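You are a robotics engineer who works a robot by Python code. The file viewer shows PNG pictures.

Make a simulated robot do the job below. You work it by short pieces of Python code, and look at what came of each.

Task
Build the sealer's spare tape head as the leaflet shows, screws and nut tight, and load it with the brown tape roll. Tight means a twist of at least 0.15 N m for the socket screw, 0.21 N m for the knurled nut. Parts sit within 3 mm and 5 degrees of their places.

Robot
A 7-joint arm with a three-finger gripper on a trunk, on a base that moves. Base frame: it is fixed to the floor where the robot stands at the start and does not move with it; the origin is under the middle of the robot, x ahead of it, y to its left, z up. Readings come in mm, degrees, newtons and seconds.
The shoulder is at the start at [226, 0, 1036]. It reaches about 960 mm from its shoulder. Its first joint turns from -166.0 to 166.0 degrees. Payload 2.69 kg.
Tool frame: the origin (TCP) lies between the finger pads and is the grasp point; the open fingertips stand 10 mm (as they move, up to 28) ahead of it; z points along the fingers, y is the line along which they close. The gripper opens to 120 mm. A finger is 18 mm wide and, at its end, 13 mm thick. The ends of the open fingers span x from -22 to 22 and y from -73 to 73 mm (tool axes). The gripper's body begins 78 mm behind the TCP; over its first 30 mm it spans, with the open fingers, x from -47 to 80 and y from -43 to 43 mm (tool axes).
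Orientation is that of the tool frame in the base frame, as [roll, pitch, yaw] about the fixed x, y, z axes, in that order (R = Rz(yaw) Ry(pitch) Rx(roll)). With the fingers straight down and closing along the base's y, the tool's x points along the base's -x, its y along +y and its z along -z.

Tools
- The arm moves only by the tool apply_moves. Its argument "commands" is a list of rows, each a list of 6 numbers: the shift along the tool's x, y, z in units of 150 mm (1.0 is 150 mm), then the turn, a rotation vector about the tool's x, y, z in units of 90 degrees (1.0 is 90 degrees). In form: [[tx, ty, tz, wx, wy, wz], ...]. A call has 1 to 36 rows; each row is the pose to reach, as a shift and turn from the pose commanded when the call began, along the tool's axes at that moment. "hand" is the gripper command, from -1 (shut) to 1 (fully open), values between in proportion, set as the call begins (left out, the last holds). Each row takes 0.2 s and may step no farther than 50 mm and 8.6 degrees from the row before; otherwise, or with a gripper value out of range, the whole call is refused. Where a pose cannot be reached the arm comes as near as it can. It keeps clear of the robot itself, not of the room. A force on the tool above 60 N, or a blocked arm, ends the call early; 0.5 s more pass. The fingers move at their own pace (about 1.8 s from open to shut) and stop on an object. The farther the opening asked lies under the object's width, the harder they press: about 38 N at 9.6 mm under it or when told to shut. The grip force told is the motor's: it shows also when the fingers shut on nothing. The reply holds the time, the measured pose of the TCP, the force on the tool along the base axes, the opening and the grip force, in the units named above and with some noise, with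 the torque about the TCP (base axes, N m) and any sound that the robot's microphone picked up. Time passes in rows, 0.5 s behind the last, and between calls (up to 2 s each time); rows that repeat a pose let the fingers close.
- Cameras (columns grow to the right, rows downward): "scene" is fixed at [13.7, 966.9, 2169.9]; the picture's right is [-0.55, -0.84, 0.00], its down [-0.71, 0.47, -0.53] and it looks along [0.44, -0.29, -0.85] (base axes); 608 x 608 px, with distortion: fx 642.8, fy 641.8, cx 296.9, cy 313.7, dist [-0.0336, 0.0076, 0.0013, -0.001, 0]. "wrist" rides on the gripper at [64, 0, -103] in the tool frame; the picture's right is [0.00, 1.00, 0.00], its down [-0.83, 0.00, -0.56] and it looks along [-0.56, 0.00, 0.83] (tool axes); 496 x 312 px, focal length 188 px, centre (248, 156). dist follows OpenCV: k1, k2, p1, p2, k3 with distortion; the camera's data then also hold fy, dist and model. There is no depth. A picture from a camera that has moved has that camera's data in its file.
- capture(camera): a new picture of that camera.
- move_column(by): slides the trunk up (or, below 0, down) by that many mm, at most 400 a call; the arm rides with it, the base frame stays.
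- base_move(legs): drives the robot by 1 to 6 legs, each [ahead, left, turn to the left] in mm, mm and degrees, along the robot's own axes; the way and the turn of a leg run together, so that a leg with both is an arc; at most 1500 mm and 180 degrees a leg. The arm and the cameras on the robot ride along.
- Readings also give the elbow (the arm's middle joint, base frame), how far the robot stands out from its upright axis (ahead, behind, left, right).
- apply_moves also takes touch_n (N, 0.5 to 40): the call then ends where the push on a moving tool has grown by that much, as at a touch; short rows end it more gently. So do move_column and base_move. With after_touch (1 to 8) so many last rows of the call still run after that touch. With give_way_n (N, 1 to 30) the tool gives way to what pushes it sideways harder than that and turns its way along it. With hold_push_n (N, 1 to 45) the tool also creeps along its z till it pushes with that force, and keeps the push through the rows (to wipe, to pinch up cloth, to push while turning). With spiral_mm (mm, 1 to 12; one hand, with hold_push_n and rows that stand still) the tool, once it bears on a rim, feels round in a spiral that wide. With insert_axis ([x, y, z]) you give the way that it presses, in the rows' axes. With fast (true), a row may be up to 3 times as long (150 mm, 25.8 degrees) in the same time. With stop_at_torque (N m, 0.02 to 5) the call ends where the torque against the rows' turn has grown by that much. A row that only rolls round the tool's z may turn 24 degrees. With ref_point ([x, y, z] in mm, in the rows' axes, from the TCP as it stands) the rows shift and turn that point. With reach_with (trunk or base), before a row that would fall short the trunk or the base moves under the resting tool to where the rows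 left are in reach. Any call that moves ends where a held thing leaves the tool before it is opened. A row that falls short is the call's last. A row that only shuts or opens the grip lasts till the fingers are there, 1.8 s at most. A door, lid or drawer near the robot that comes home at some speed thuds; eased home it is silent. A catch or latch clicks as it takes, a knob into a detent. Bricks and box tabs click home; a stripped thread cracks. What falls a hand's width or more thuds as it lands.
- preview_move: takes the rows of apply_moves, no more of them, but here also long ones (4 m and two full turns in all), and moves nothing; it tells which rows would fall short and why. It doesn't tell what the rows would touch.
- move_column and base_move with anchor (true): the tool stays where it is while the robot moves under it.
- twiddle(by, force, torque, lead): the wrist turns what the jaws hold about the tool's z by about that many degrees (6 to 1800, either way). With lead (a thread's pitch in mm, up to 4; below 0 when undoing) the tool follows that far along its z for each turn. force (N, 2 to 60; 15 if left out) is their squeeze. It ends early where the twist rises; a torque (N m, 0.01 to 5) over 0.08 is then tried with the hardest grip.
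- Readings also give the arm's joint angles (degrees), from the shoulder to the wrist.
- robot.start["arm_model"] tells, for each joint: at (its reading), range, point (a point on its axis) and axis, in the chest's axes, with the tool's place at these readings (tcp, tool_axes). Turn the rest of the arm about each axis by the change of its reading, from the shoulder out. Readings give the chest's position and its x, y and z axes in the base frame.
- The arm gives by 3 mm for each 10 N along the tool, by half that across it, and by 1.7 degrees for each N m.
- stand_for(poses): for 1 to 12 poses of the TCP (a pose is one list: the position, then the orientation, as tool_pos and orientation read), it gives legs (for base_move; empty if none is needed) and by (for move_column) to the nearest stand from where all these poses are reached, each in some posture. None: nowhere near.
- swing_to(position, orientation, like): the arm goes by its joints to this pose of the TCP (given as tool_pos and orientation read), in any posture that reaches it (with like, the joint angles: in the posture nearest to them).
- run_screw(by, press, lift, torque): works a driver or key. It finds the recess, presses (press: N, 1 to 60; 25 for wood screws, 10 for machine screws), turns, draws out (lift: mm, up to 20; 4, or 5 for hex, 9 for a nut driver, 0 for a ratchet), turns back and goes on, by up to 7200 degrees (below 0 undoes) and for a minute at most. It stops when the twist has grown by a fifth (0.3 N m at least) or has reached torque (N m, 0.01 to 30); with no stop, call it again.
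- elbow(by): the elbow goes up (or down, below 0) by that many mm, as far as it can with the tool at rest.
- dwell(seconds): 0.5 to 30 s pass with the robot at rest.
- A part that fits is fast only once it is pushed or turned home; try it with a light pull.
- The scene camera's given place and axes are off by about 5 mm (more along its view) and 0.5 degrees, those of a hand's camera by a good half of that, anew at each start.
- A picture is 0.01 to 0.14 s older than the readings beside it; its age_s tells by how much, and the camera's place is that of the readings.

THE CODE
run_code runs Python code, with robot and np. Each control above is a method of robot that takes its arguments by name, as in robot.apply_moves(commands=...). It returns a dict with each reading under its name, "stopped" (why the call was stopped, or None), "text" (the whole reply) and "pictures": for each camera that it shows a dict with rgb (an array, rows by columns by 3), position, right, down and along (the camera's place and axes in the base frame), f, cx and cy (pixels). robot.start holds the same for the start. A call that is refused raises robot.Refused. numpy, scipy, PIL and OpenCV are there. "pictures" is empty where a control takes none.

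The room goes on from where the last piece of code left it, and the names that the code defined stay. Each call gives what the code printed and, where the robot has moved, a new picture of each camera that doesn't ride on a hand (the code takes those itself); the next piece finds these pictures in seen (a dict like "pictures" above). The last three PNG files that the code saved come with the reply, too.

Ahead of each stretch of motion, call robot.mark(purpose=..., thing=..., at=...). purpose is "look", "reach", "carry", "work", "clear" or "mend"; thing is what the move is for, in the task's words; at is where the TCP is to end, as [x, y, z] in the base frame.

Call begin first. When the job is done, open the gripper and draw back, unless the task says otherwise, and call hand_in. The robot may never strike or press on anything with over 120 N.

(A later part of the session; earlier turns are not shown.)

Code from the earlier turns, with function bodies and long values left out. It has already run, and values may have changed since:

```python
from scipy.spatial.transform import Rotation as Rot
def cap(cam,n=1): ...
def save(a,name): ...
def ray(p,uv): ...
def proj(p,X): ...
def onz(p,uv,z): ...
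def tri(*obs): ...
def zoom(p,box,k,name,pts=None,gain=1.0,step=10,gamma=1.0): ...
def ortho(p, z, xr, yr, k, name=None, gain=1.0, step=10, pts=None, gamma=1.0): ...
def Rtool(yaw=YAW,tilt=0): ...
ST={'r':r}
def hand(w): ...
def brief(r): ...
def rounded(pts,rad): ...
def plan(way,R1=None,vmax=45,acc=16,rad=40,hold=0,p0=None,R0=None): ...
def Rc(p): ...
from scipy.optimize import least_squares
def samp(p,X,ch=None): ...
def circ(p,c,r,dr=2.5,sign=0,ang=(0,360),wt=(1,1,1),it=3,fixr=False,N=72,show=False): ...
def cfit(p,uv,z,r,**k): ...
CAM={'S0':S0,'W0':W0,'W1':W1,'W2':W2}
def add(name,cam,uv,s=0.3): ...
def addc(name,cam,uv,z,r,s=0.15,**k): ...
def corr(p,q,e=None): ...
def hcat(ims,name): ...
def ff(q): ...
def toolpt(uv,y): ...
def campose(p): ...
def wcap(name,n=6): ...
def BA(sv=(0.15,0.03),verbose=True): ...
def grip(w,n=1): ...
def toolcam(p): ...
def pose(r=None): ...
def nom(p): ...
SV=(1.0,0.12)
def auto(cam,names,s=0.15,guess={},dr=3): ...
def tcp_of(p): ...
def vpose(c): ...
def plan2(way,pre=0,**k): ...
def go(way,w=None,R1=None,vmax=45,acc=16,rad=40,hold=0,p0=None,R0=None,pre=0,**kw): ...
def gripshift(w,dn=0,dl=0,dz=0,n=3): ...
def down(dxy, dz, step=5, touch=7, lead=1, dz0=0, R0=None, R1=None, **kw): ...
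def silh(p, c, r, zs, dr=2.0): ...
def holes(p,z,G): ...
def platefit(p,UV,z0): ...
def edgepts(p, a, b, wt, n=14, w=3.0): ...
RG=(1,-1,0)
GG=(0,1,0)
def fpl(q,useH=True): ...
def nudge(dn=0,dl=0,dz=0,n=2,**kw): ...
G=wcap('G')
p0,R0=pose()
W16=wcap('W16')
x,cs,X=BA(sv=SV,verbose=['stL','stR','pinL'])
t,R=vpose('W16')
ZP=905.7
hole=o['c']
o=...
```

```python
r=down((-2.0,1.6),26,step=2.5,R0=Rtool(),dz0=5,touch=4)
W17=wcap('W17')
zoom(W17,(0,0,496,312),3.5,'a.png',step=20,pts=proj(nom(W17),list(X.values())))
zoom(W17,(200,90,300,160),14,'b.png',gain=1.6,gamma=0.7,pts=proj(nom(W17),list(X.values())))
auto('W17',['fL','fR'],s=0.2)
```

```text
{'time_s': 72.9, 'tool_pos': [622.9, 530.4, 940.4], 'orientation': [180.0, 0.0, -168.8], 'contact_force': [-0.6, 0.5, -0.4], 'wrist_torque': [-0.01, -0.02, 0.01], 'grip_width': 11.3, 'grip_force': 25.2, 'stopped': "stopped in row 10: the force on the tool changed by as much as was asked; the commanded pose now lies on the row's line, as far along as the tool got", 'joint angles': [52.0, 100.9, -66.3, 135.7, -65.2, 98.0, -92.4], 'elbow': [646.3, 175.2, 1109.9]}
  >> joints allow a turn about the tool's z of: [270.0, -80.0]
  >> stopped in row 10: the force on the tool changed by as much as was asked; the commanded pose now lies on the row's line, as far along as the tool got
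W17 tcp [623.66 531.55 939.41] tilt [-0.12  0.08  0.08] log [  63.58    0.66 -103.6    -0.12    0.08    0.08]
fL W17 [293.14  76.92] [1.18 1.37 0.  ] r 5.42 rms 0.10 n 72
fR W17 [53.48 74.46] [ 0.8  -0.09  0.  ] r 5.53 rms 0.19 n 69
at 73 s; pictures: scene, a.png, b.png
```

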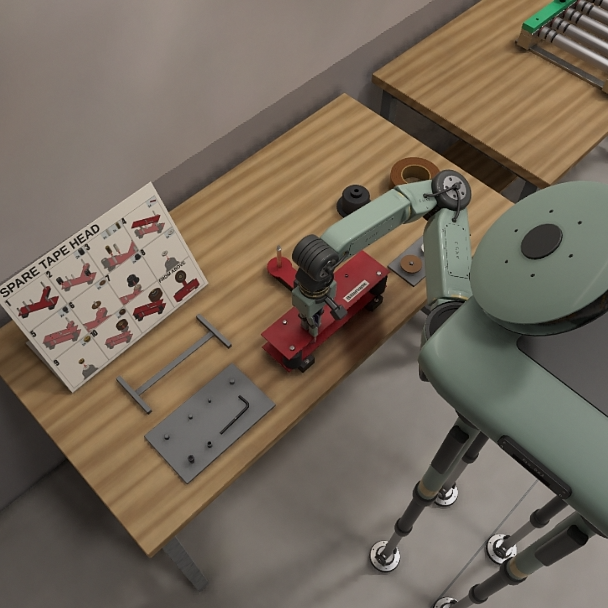

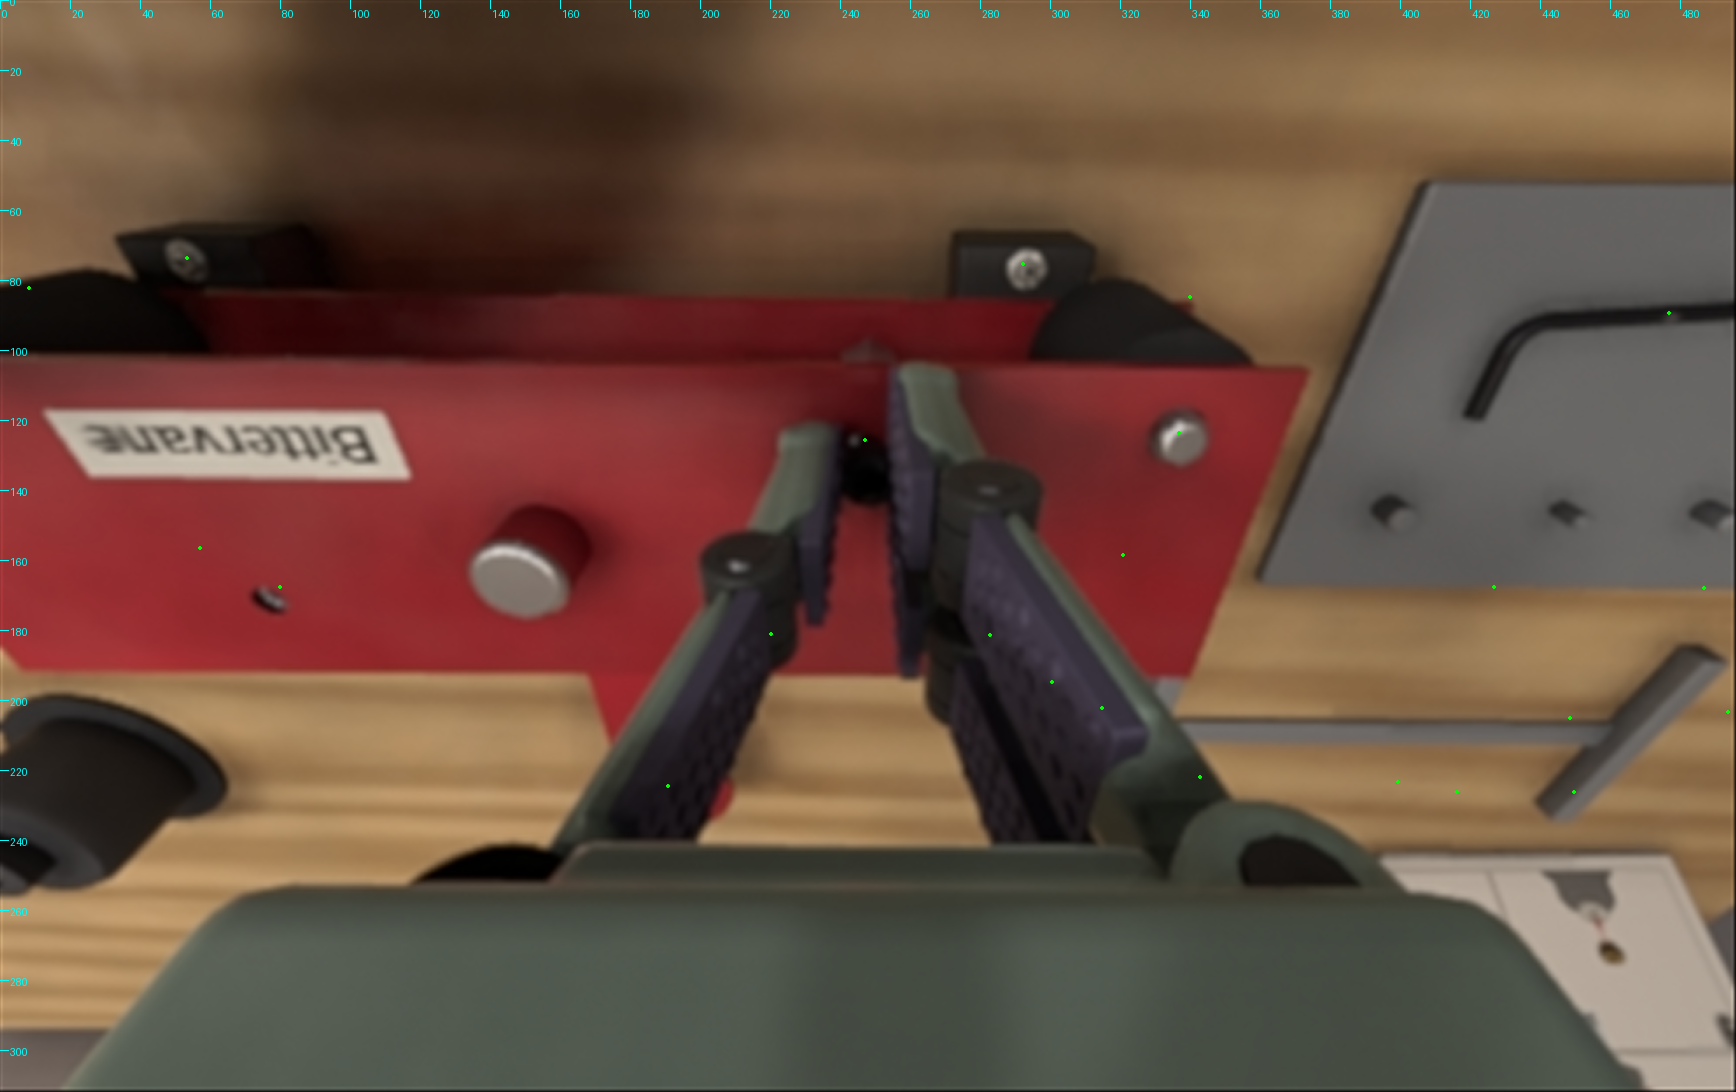

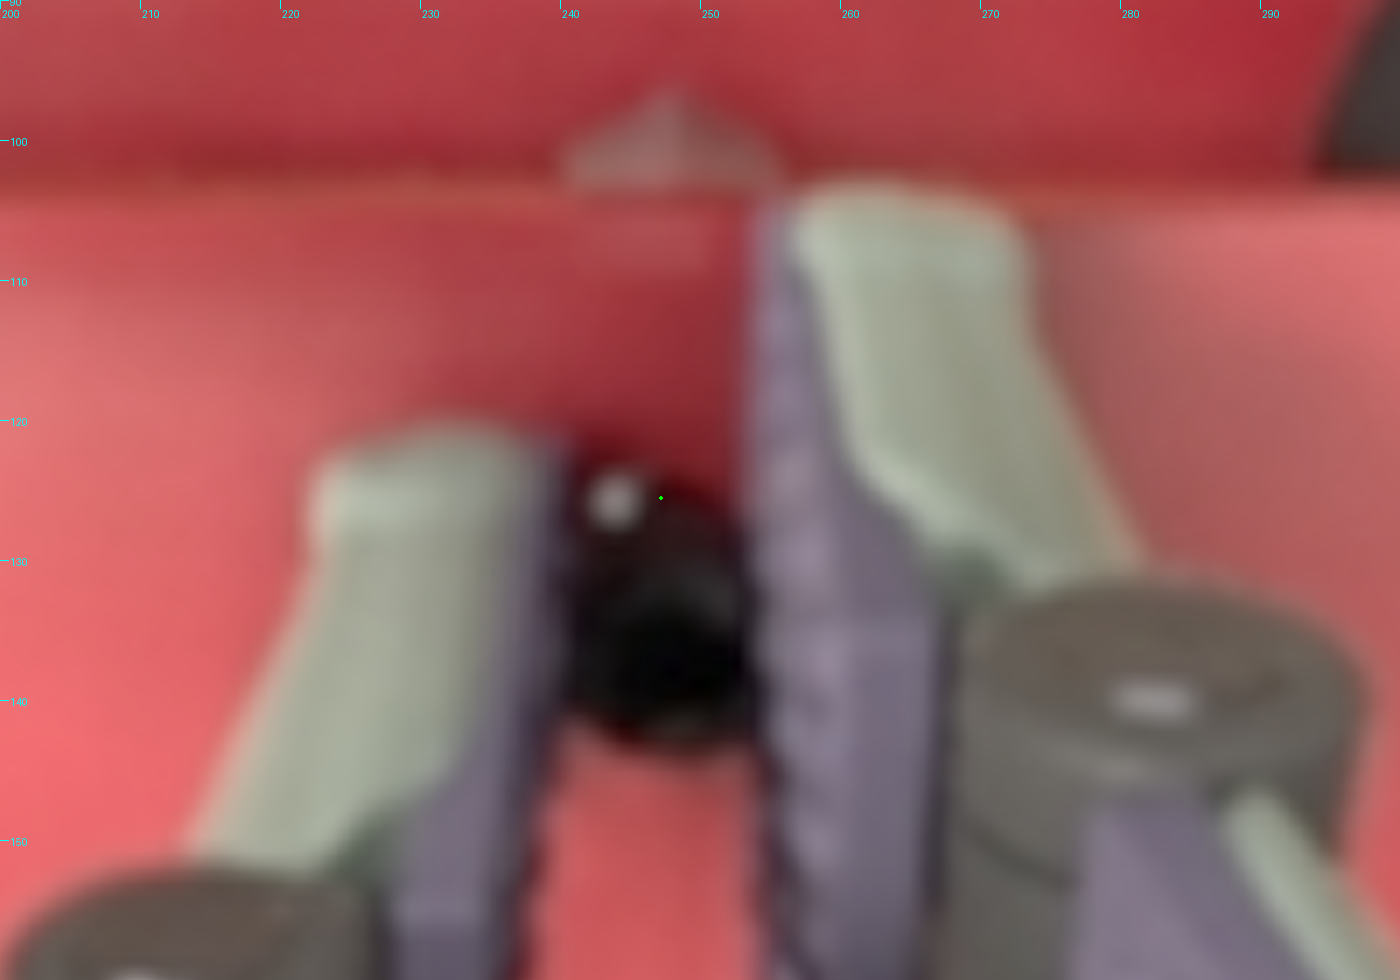

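```python
add('pinL','W17',(337.4,125.6),.5);add('keydot','W17',(477.6,90.6),.6)
def label(p,pts):
    E=[edgepts(p,np.array(a)+(np.array(b)-a)*0.15,np.array(a)+(np.array(b)-a)*0.85,GG,8,2.5) for a,b in zip(pts,pts[1:]+pts[:1])];L=[]
    for e in E:
        m=e.mean(0);d=np.linalg.svd(e-m)[2][0];L.append(np.cross(np.r_[m,1],np.r_[m+d,1]))
    C=[np.cross(L[i-1],L[i]) for i in range(4)];return [c[:2]/c[2] for c in C]
def addlabel(c,pts=None):
    if pts is None: pts=[proj(cs.get(c) or nom(CAM[c]),X['lab%d'%i]) for i in range(4)]
    for _ in range(2): pts=label(CAM[c],[np.array(q,float) for q in pts])
    for i,q in enumerate(pts): add('lab%d'%i,c,q,0.2)
addlabel('W16',[(37.5,106.3),(126,107.3),(132.3,125.3),(48.3,124.5)])
addlabel('W17',[(12,117),(109.6,117.8),(117.7,137.3),(25.4,136.3)])
x,cs,X=BA(sv=SV,verbose=['lab0','lab1','lab2','lab3','pinL','fL','fR'])
for c in('W16','W17'):
    t,R=vpose(c);print(t,Rot.from_matrix(Rtool().T@R).as_rotvec(degrees=True),R.T@(hole-t))
for zz in(-19.3,):
    o=circ(toolcam(W17),[0,0,zz],6.4,ang=(-50,40),sign=1,dr=2,fixr=True);print(zz,o['c'],o['rms'])
hcat([zoom(W16,(232,108,264,150),24,None,gain=2.5,gamma=0.6),zoom(W17,(232,108,264,150),24,None,gain=2.5,gamma=0.6,pts=proj(cs['W17'],[hole+4.4*np.array([np.cos(a),np.sin(a),0]) for a in np.linspace(0,6.28,30)]))],'a.png')
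```

```text
cost 44.877921704202556 scene [-2.55 -2.09  8.04  0.04 -0.17  0.03] wrist [ 0.01 -0.88 -1.8  -0.15 -0.11 -0.33]
lab0 [650.52 348.2  906.4 ] {'W16': [0.1, 0.3], 'W17': [-0.1, -0.2]}
lab1 [634.92 423.84 907.42] {'W16': [-0.1, -0.1], 'W17': [0.1, 0.1]}
lab2 [650.93 427.89 908.46] {'W16': [0.1, 0.2], 'W17': [-0.1, -0.1]}
lab3 [665.73 353.62 908.34] {'W16': [-0.1, -0.3], 'W17': [0.1, 0.2]}
pinL [604.67 598.6  909.05] {'S0': [-0.1, 0.3], 'W1': [-0.1, 0.0], 'W2': [-0.1, 0.1], 'W8': [-0.8, -0.1], 'W10': [0.0, -0.1], 'W16': [-0.0, 0.2], 'W17': [0.3, 0.0]}
fL [587.27 569.53 843.15] {'S0': [0.1, -0.2], 'W1': [0.1, 0.1], 'W4': [0.1, -0.1], 'W8': [0.1, 0.0], 'W10': [0.0, -0.0], 'W12': [-0.1, 0.1], 'W13': [-0.0, 0.0], 'W16': [-0.0, -0.0], 'W17': [-0.1, -0.1]}
fR [633.82 334.24 843.79] {'S0': [-0.0, -0.1], 'W1': [0.1, -0.1], 'W4': [0.0, 0.4], 'W6': [-0.1, -0.0], 'W12': [-0.0, -0.3], 'W13': [-0.0, 0.0], 'W16': [0.0, -0.1], 'W17': [0.0, 0.1]}
[624.72 528.9  958.08] [-0.1   0.05 -0.02] [ 1.05  2.07 52.38]
[622.87 530.8  938.41] [-0.1  0.1 -0. ] [-0.41 -0.12 32.71]
-19.3 [  0.86   0.31 -19.3 ] 0.058510392972976
at 73 s; pictures: a.png
```

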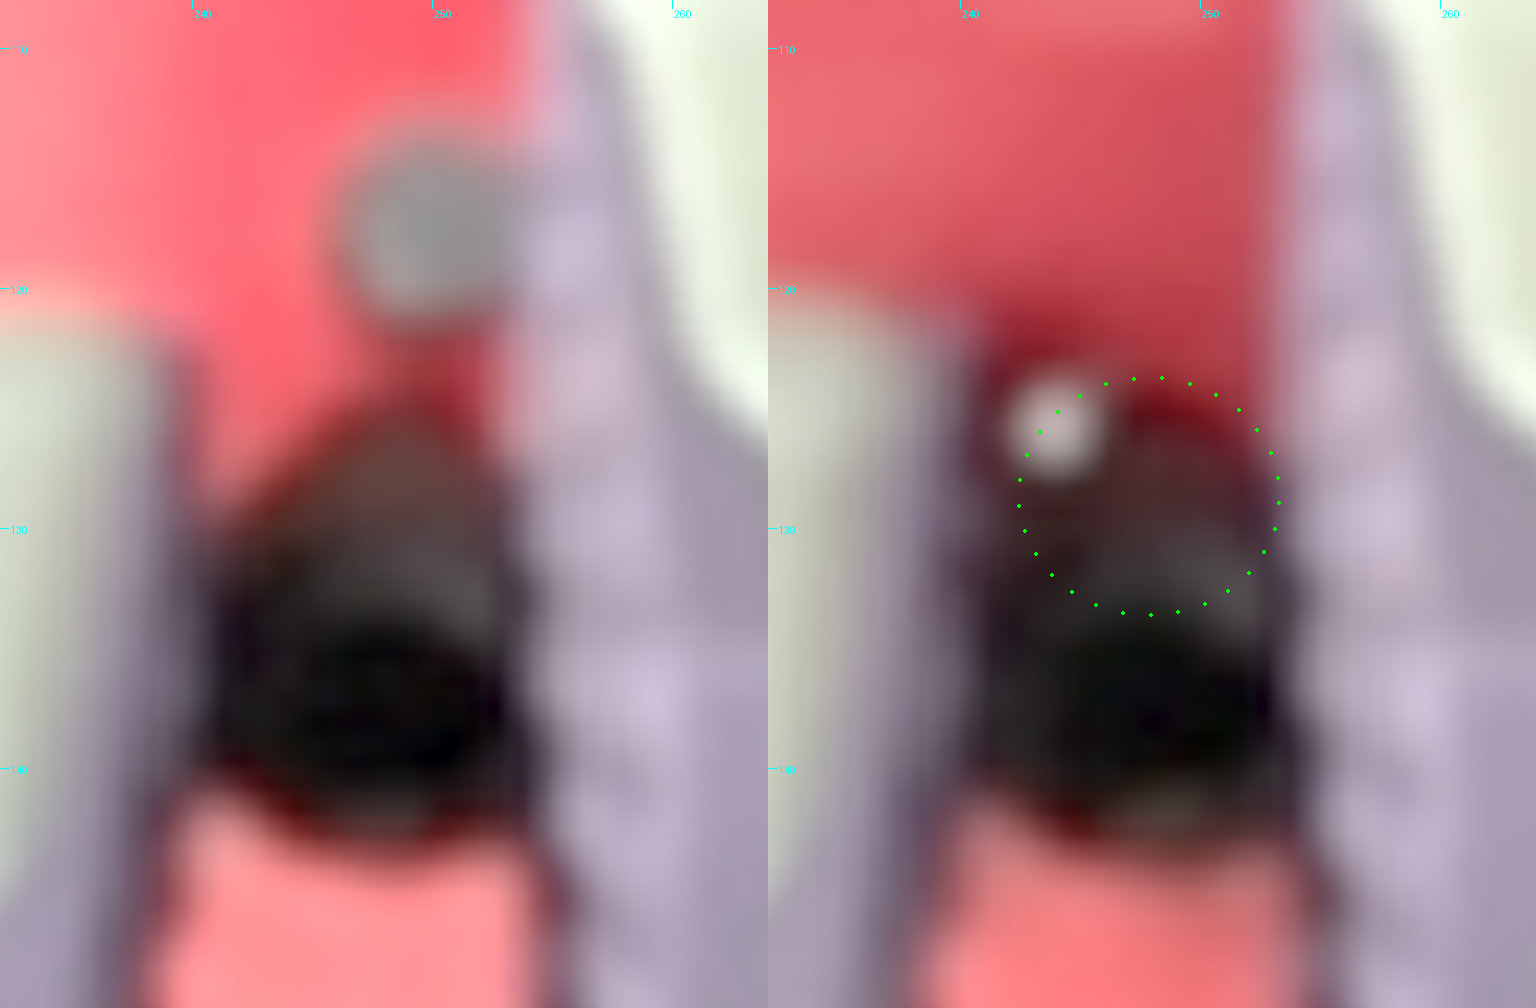

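```python
robot.mark(purpose='work',thing='socket screw',at=[623,531,933])
r=robot.twiddle(by=720,force=15,torque=0.25,lead=1.25);ST['r']=r;brief(r)
W18=wcap('W18')
zoom(W18,(0,0,496,312),3.5,'a.png',step=20,pts=proj(nom(W18),list(X.values())))
zoom(W18,(200,90,300,160),14,'b.png',gain=1.6,gamma=0.7,pts=proj(nom(W18),list(X.values())))
```

```text
{'time_s': 123.7, 'tool_pos': [622.0, 532.0, 936.9], 'orientation': [-179.9, -0.2, 72.3], 'contact_force': [-0.1, 0.1, 0.8], 'wrist_torque': [-0.03, 0.0, -0.01], 'grip_width': 17.6, 'grip_force': 0.0, 'stopped': None, 'joint angles': [54.9, 108.1, -68.5, 135.8, -62.3, 91.0, 23.4], 'elbow': [624.9, 170.0, 1149.0]}
  >> mean force: [0.09, -0.06, 0.23]
  >> fingers rolled: 720.0
  >> strokes: 7
W18 tcp [620.87 531.84 936.03] tilt [ -0.17   0.06 118.88] log [  64.29   -1.48 -103.57   -0.13   -0.05   -0.02]
at 124 s; pictures: scene, a.png, b.png
```

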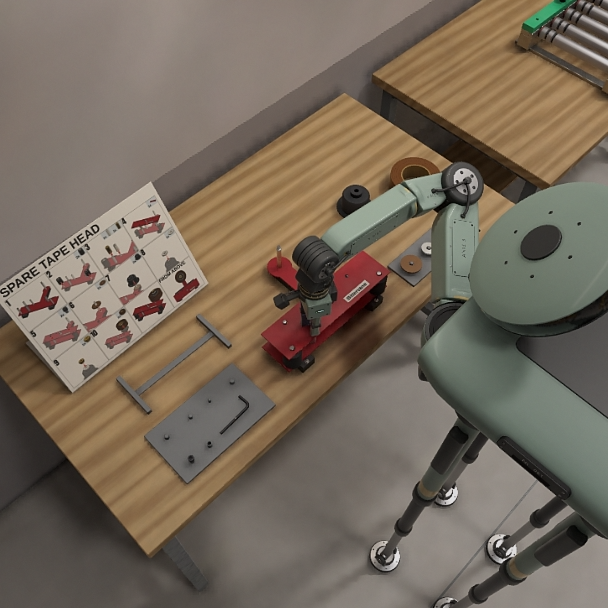

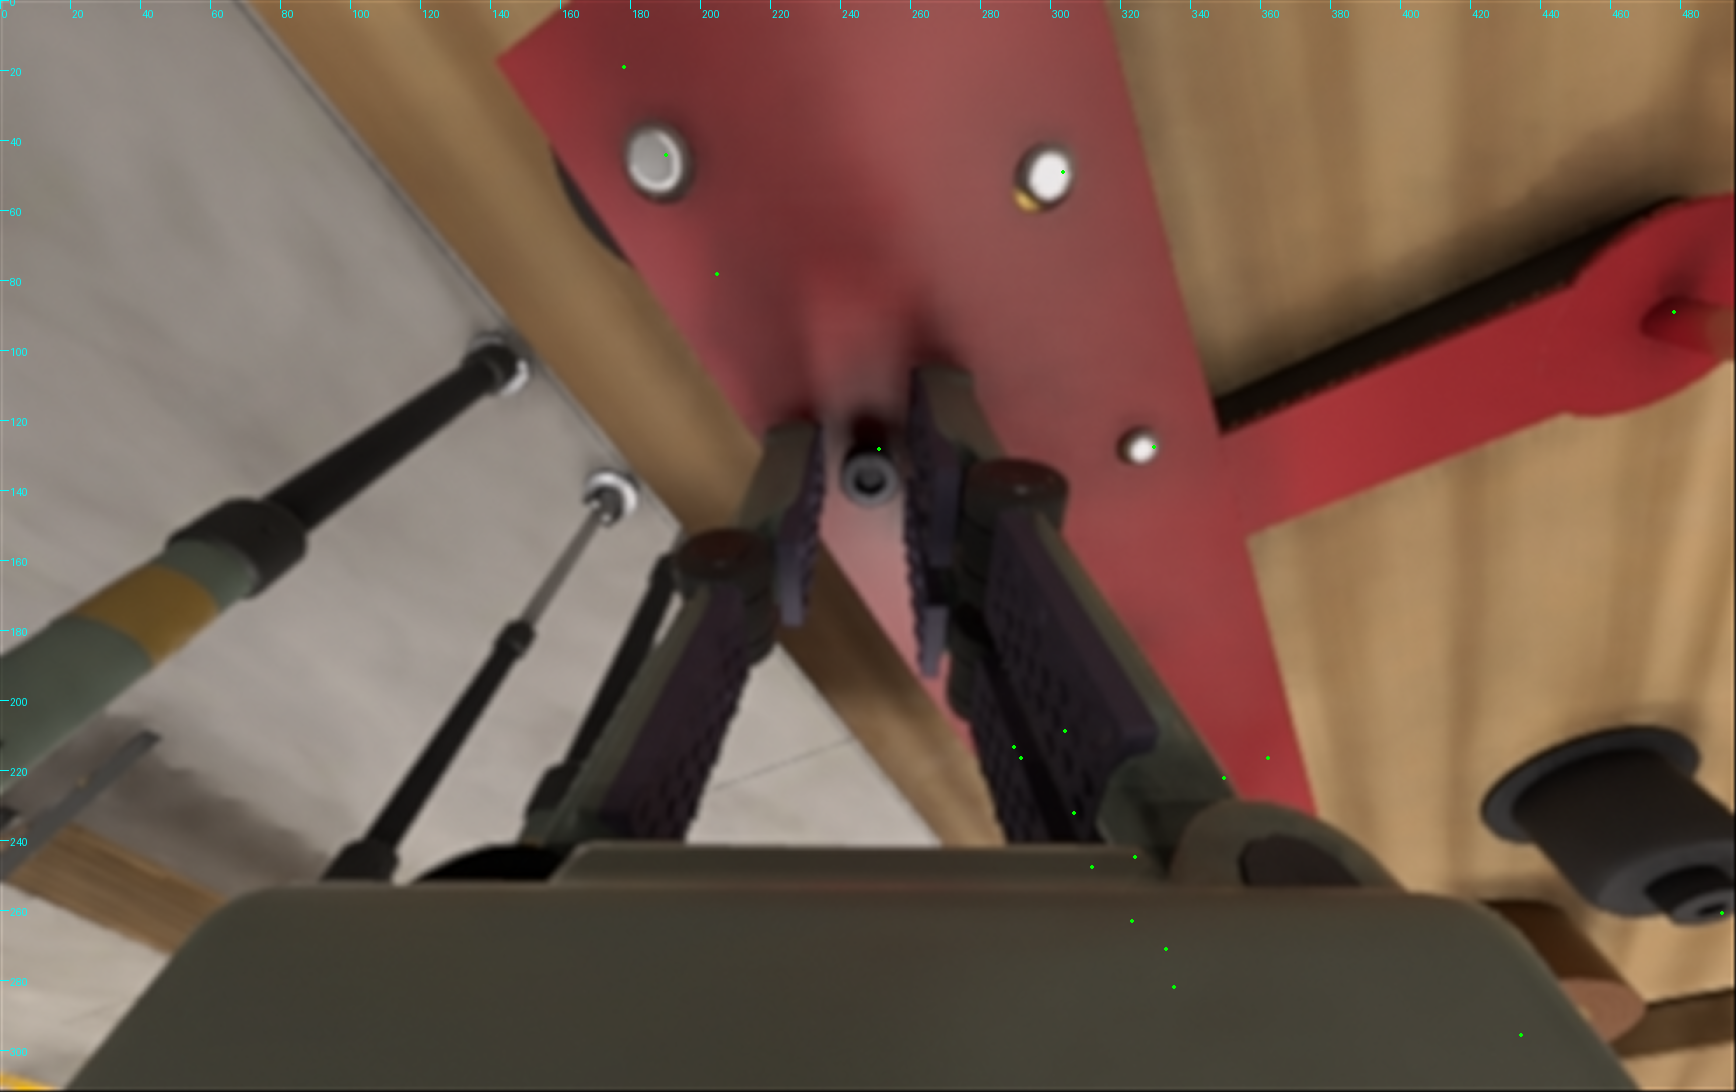

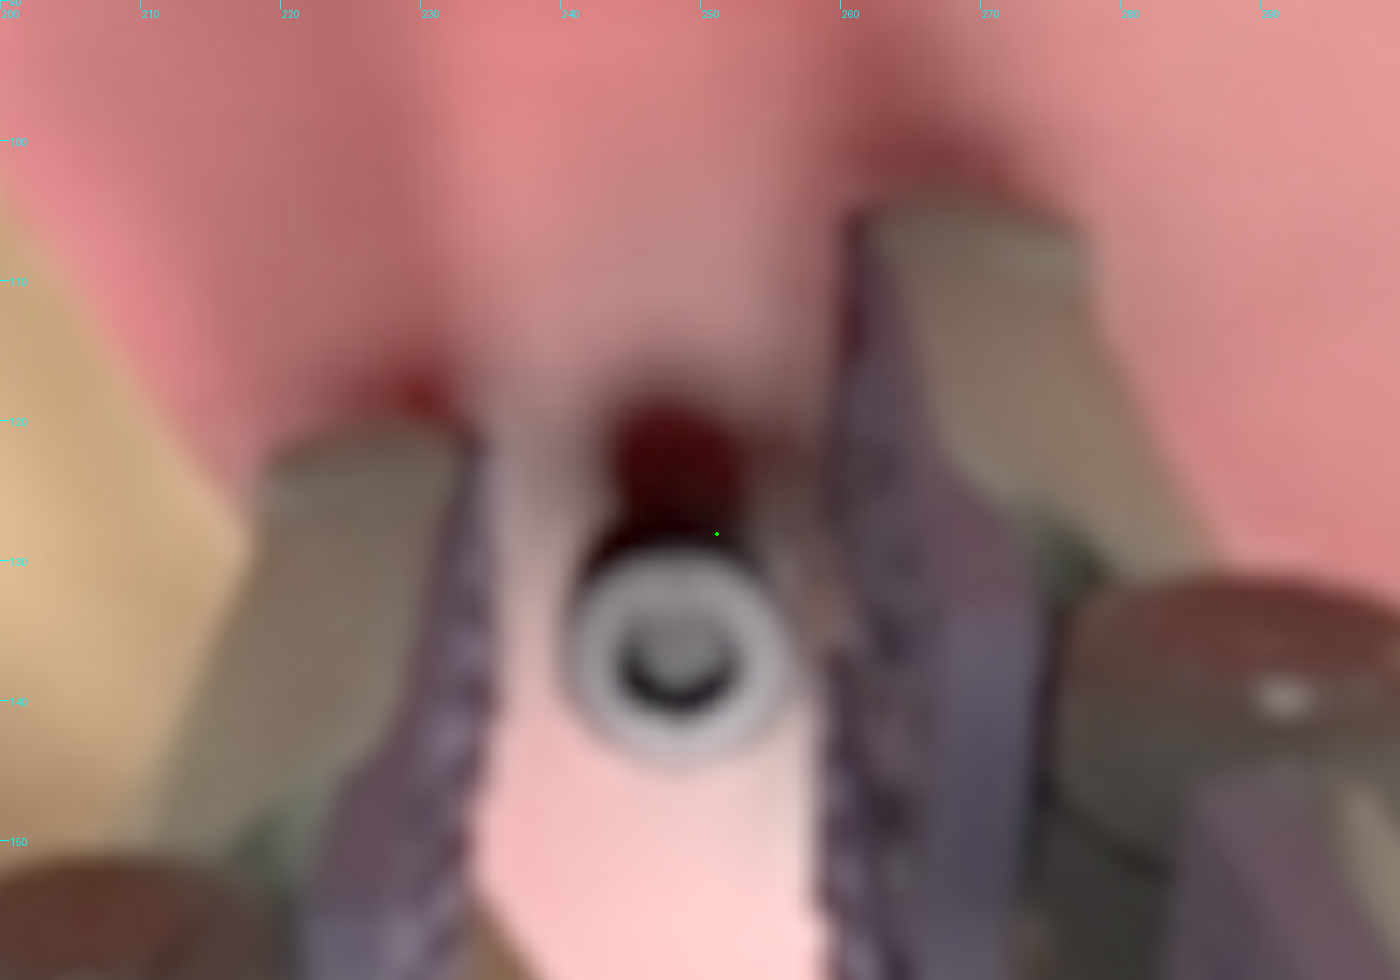

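```python
r=robot.twiddle(by=1300,force=15,torque=0.25,lead=1.25);ST['r']=r;brief(r)
W19=wcap('W19')
zoom(W19,(0,0,496,312),3.5,'a.png',step=20,pts=proj(nom(W19),list(X.values())))
zoom(W19,(200,90,300,160),14,'b.png',gain=1.6,gamma=0.7,pts=proj(nom(W19),list(X.values())))
```

```text
{'time_s': 199.6, 'tool_pos': [623.2, 532.0, 937.7], 'orientation': [179.8, -0.1, 134.4], 'contact_force': [0.0, 0.0, 0.5], 'wrist_torque': [0.0, 0.02, -0.01], 'grip_width': 17.6, 'grip_force': 0.0, 'stopped': None, 'joint angles': [43.6, 83.4, -59.6, 136.4, -71.8, 115.3, -28.3], 'elbow': [680.2, 212.3, 1007.7]}
  >> mean force: [0.02, 0.13, 0.14]
  >> fingers rolled: 825.0
  >> strokes: 9
W19 tcp [622.21 530.04 936.86] tilt [-0.37 -0.05 56.9 ] log [  63.94   -2.43 -103.7    -0.14    0.03    0.1 ]
at 200 s; pictures: scene, a.png, b.png
```

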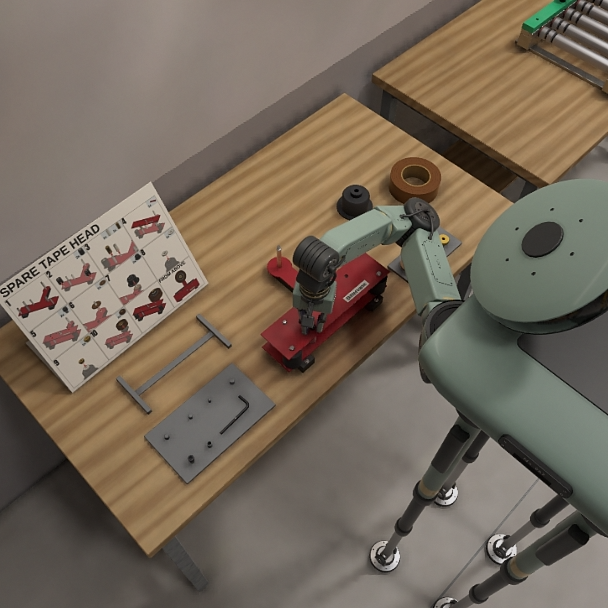

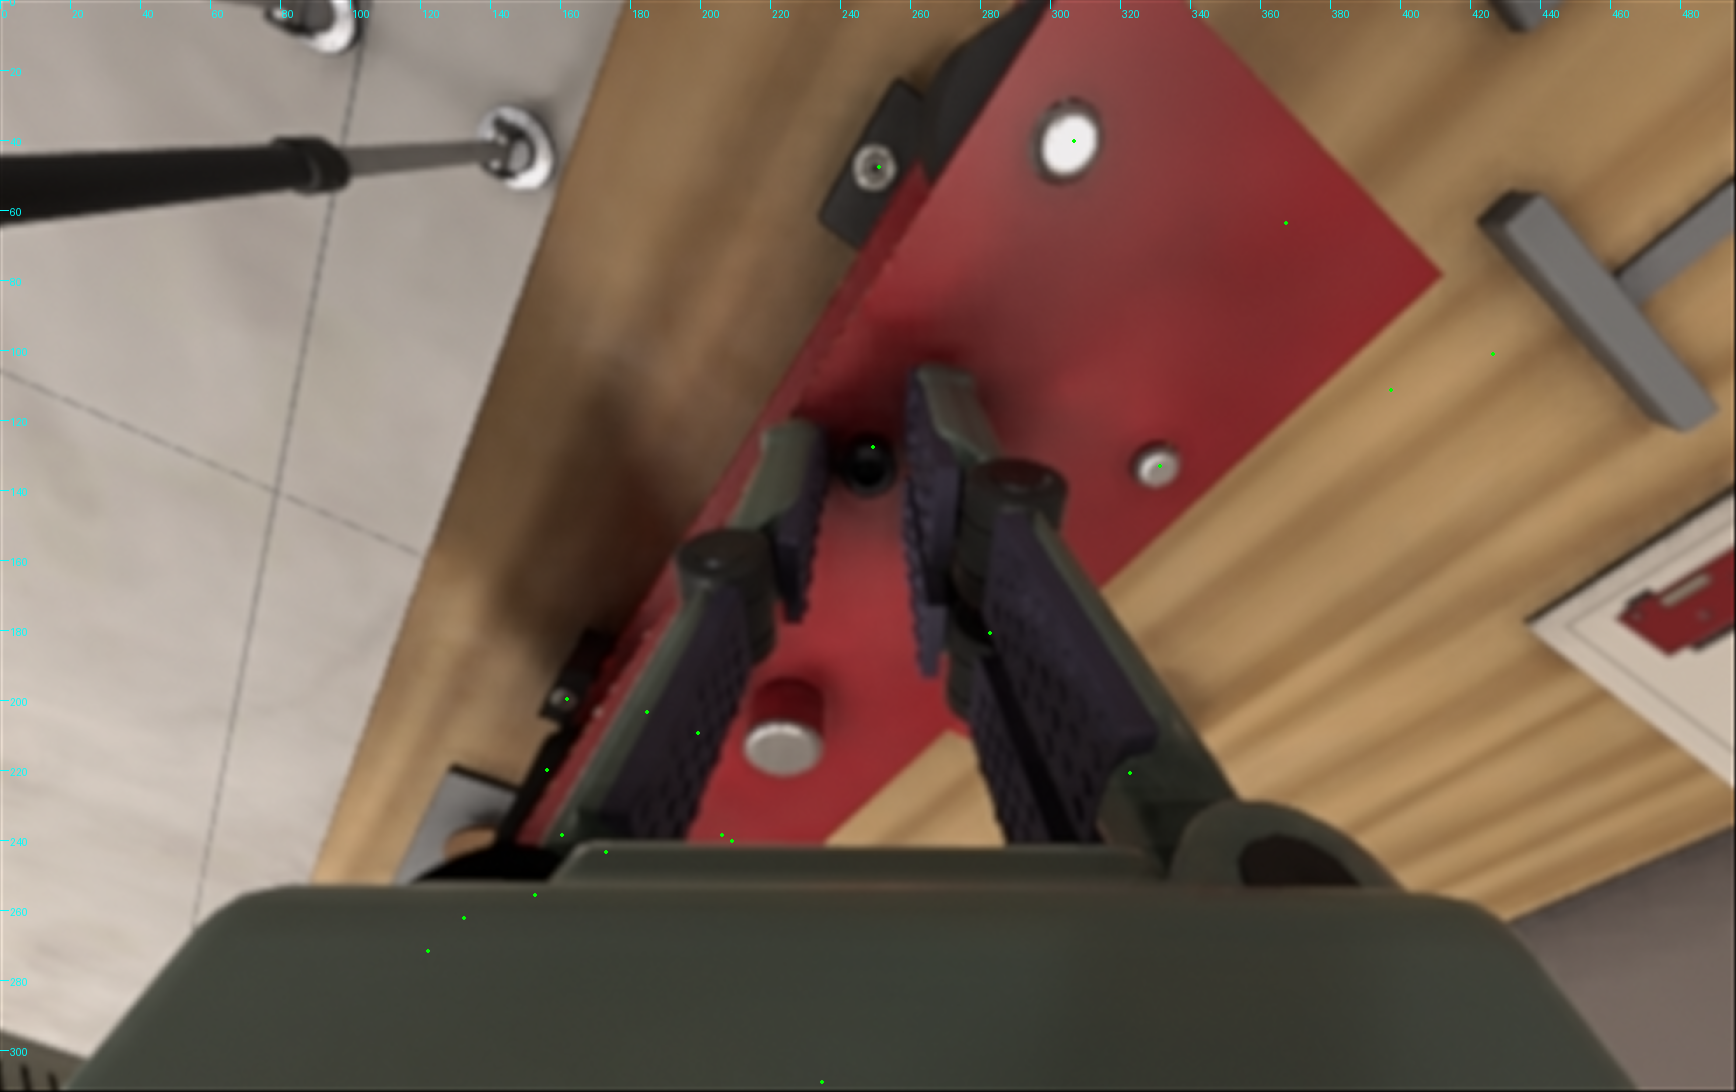

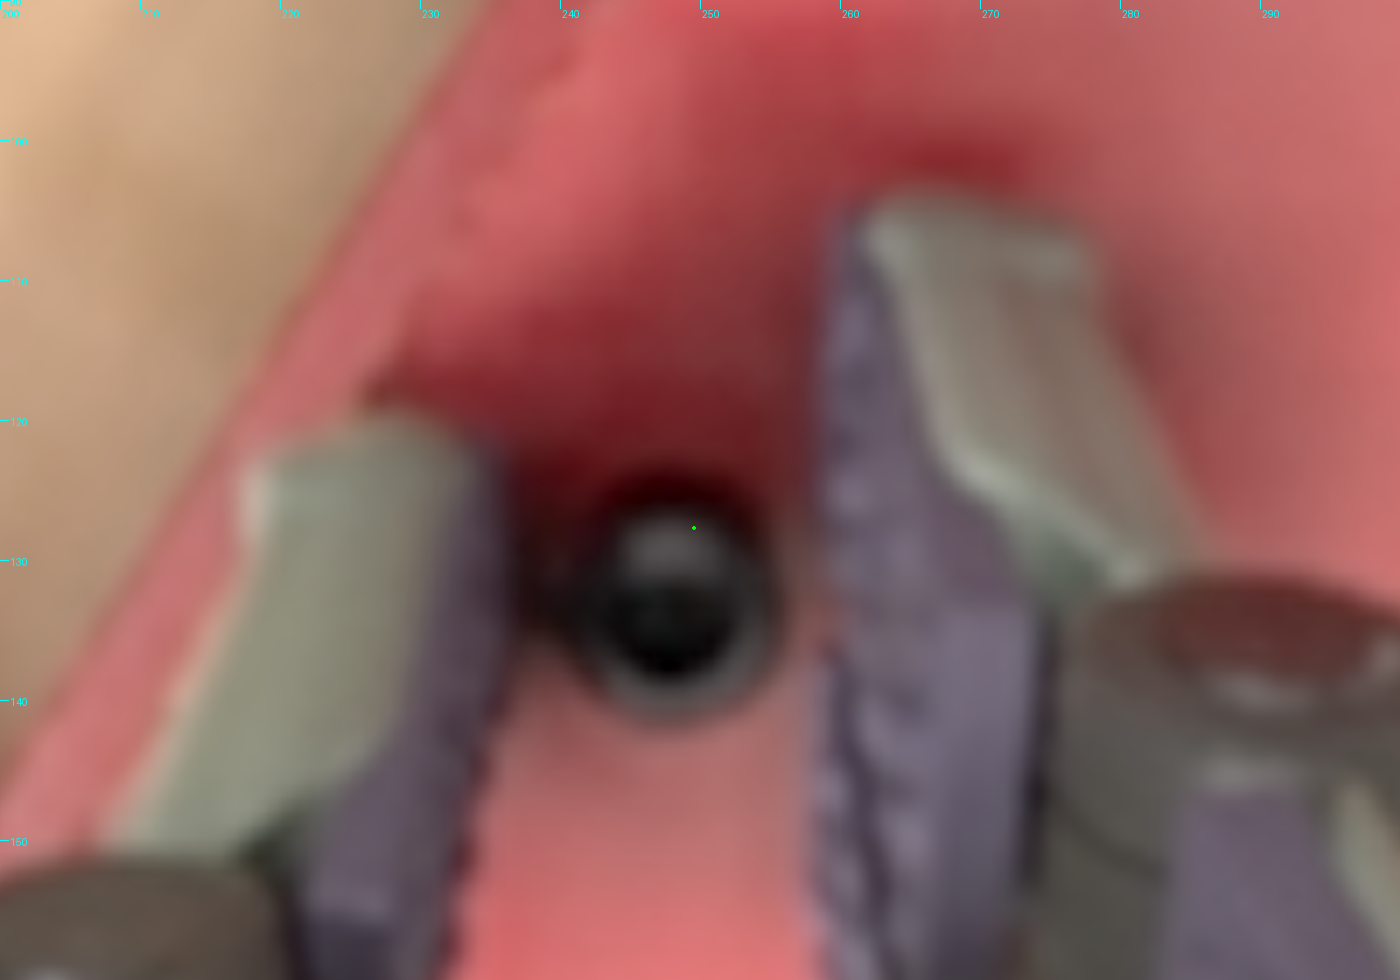

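```python
print(r['text']);print({k:v for k,v in r.items() if k not in('text','pictures')}.keys())
```

```text
time_s: 199.6
tool_pos: [623.2, 532.0, 937.7]
orientation: [179.8, -0.1, 134.4]
contact_force: [0.0, 0.0, 0.5]
mean force: [0.02, 0.13, 0.14]
wrist_torque: [0.0, 0.02, -0.01]
grip_width: 17.6
grip_force: 0.0
joint angles: [43.6, 83.4, -59.6, 136.4, -71.8, 115.3, -28.3]
elbow: [680.2, 212.3, 1007.7]
trunk travel left (down, up): [-608.0, 5.0]
robot x, y, heading: [136.0, 335.6, 11.0]
stands out: [587.0, 306.0, 306.0, 306.0]
chest position: [262.4, 362.1, 1032.0]
chest axes: [[0.9815, 0.1913, 0.0], [-0.1913, 0.9815, 0.0], [0.0, 0.0, 1.0]]
fingers rolled: 825.0
strokes: 9
dict_keys(['stopped', 'time_s', 'tool_pos', 'orientation', 'contact_force', 'mean force', 'wrist_torque', 'grip_width', 'grip_force', 'joint angles', 'elbow', 'trunk travel left (down, up)', 'robot x, y, heading', 'stands out', 'chest position', 'chest axes', 'fingers rolled', 'strokes'])
at 200 s; pictures: none, as the robot has not moved
```

```python
def pnp(c,obs,verbose=True,sv=(1.5,0.15)):
    p=nom(CAM[c]);N=list(obs);P=np.array([obs[n][0] for n in N]);U=np.array([obs[n][1] for n in N]);S=np.array([obs[n][2] for n in N])[:,None]
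    mk=lambda e:corr(p,np.zeros(6),e)
    s=least_squares(lambda e:np.r_[((np.atleast_2d(proj(mk(e),P))-U)/S).ravel(),e[:3]/sv[0],e[3:]/sv[1]],np.zeros(6),loss='soft_l1',f_scale=1.5)
    cs[c]=mk(s.x);t,R=tcp_of(cs[c])
    if verbose: print(c,'pose',t,Rot.from_matrix(Rtool().T@R).as_rotvec(degrees=True),'corr',s.x,'res',dict(zip(N,np.round(np.atleast_2d(proj(cs[c],P))-U,1).tolist())))
    return t,R
def cobs(c,P,r,guess=None,s=0.2,**k):
    p=cs.get(c) or nom(CAM[c]);o=circ(p,P if guess is None else onz(p,guess,P[2]),r,**k);print('   ',o['uv'],'r %.2f rms %.2f'%(o['r'],o['rms']));return (np.array(P),o['uv'],s)
PL=np.array([604.65,598.6,909.]);PB=np.array([670.95,576.1,909.]);PW=np.array([682.35,516.9,909.]);PR=np.array([661.1,314.0,909.3])
kw=dict(sign=-1,wt=(0,1,1),dr=2)
t,R=pnp('W19',{'pinL':cobs('W19',PL,4,(305.6,41.5),**kw),'pinBr':cobs('W19',PB,3.5,(330.8,133.8),s=0.4,**kw),'fL':cobs('W19',X['fL'],5.5,(250,47.8),**kw),'fR':cobs('W19',X['fR'],5.5,(161,199.5),s=0.5,**kw)})
t8,R8=pnp('W18',{'pinL':cobs('W18',PL,4,(187,45.6),**kw),'pinBr':cobs('W18',PB,3.5,(299.6,49.8),**kw),'pinW':cobs('W18',PW,2.5,(326.3,128.3),s=0.4,**kw),'hub':(X['hub'],(488.5,259.5),0.7)})
def headz(c,uv,xy):
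    o,d=ray(cs[c],uv);s=((np.array(xy)-o[:2])@d[:2])/(d[:2]@d[:2]);P=o+s*d;return P,P[:2]-xy
print(headz('W19',(247.9,134.3),X['stL'][:2]),headz('W18',(248.4,136.9),X['stL'][:2]),headz('W17',(248.1,137.1),X['stL'][:2]))
```

```text
[305.26  41.14] r 4.41 rms 0.07
    [330.95 134.15] r 4.12 rms 0.11
    [249.63  47.89] r 5.33 rms 0.07
    [160.8  199.87] r 5.63 rms 0.42
W19 pose [622.83 531.25 936.02] [-0.34 -0.15 56.81] corr [ 0.41  1.23 -0.96 -0.06 -0.09  0.09] res {'pinL': [-0.0, -0.1], 'pinBr': [0.0, -0.2], 'fL': [0.0, 0.1], 'fR': [-0.1, 0.1]}
    [186.9   45.99] r 4.66 rms 0.07
    [299.7   50.43] r 3.48 rms 0.07
    [326.31 128.52] r 2.62 rms 0.07
W18 pose [623.77 532.27 936.86] [ -0.2   -0.03 118.77] corr [ 2.64  0.51  0.8  -0.04 -0.07  0.11] res {'pinL': [-0.0, 0.4], 'pinBr': [0.2, -0.3], 'pinW': [-0.7, -0.2], 'hub': [-0.2, 1.1]}
(array([623.3 , 530.88, 912.6 ]), array([-0.05, -0.05])) (array([623.7 , 530.82, 916.07]), array([ 0.36, -0.11])) (array([623.32, 531.02, 919.67]), array([-0.02,  0.09]))
at 200 s; pictures: none, as the robot has not moved
```

```python
r=nudge(0,0,-2.2,n=1)
r=robot.twiddle(by=400,force=20,torque=0.25,lead=1.25);ST['r']=r;brief(r);print(r['text'][-300:])
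W20=wcap('W20')
zoom(W20,(0,0,496,312),3.5,'a.png',step=20,pts=proj(nom(W20),list(X.values())))
zoom(W20,(200,90,300,160),14,'b.png',gain=1.6,gamma=0.7,pts=proj(nom(W20),list(X.values())))
```

```text
{'time_s': 200.3, 'tool_pos': [623.0, 532.2, 937.6], 'orientation': [179.9, -0.1, 134.4], 'contact_force': [0.3, 0.5, 5.8], 'wrist_torque': [-0.04, 0.03, 0.07], 'grip_width': 17.2, 'grip_force': 0.2, 'stopped': None, 'joint angles': [44.3, 86.7, -59.3, 135.4, -69.4, 113.5, -28.9], 'elbow': [681.2, 210.3, 1018.5]}
  >> joints allow a turn about the tool's z of: [220.0, -140.0]
{'time_s': 230.9, 'tool_pos': [621.7, 532.2, 940.1], 'orientation': [179.6, -0.3, 77.3], 'contact_force': [-0.5, 0.3, -0.1], 'wrist_torque': [-0.03, 0.02, 0.01], 'grip_width': 17.6, 'grip_force': 0.2, 'stopped': 'the twist at the wrist rose to the torque asked for', 'joint angles': [50.6, 98.9, -64.3, 135.6, -65.4, 100.9, 23.1], 'elbow': [652.7, 179.8, 1090.9]}
  >> mean force: [-0.21, -0.03, -0.14]
  >> fingers rolled: 152.0
  >> strokes: 5
  >> stopped: the twist at the wrist rose to the torque asked for
, 15.0]
robot x, y, heading: [136.0, 335.6, 11.0]
stands out: [569.0, 306.0, 306.0, 322.0]
chest position: [261.8, 361.2, 1021.9]
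chest axes: [[0.9815, 0.1913, 0.0], [-0.1913, 0.9815, 0.0], [0.0, 0.0, 1.0]]
fingers rolled: 152.0
strokes: 5
stopped: the twist at the wrist rose to the torque asked for
W20 tcp [619.31 530.69 938.12] tilt [ -0.43  -0.11 113.94] log [  62.78   -1.93 -102.49    0.13   -0.05    0.04]
at 231 s; pictures: scene, a.png, b.png
```

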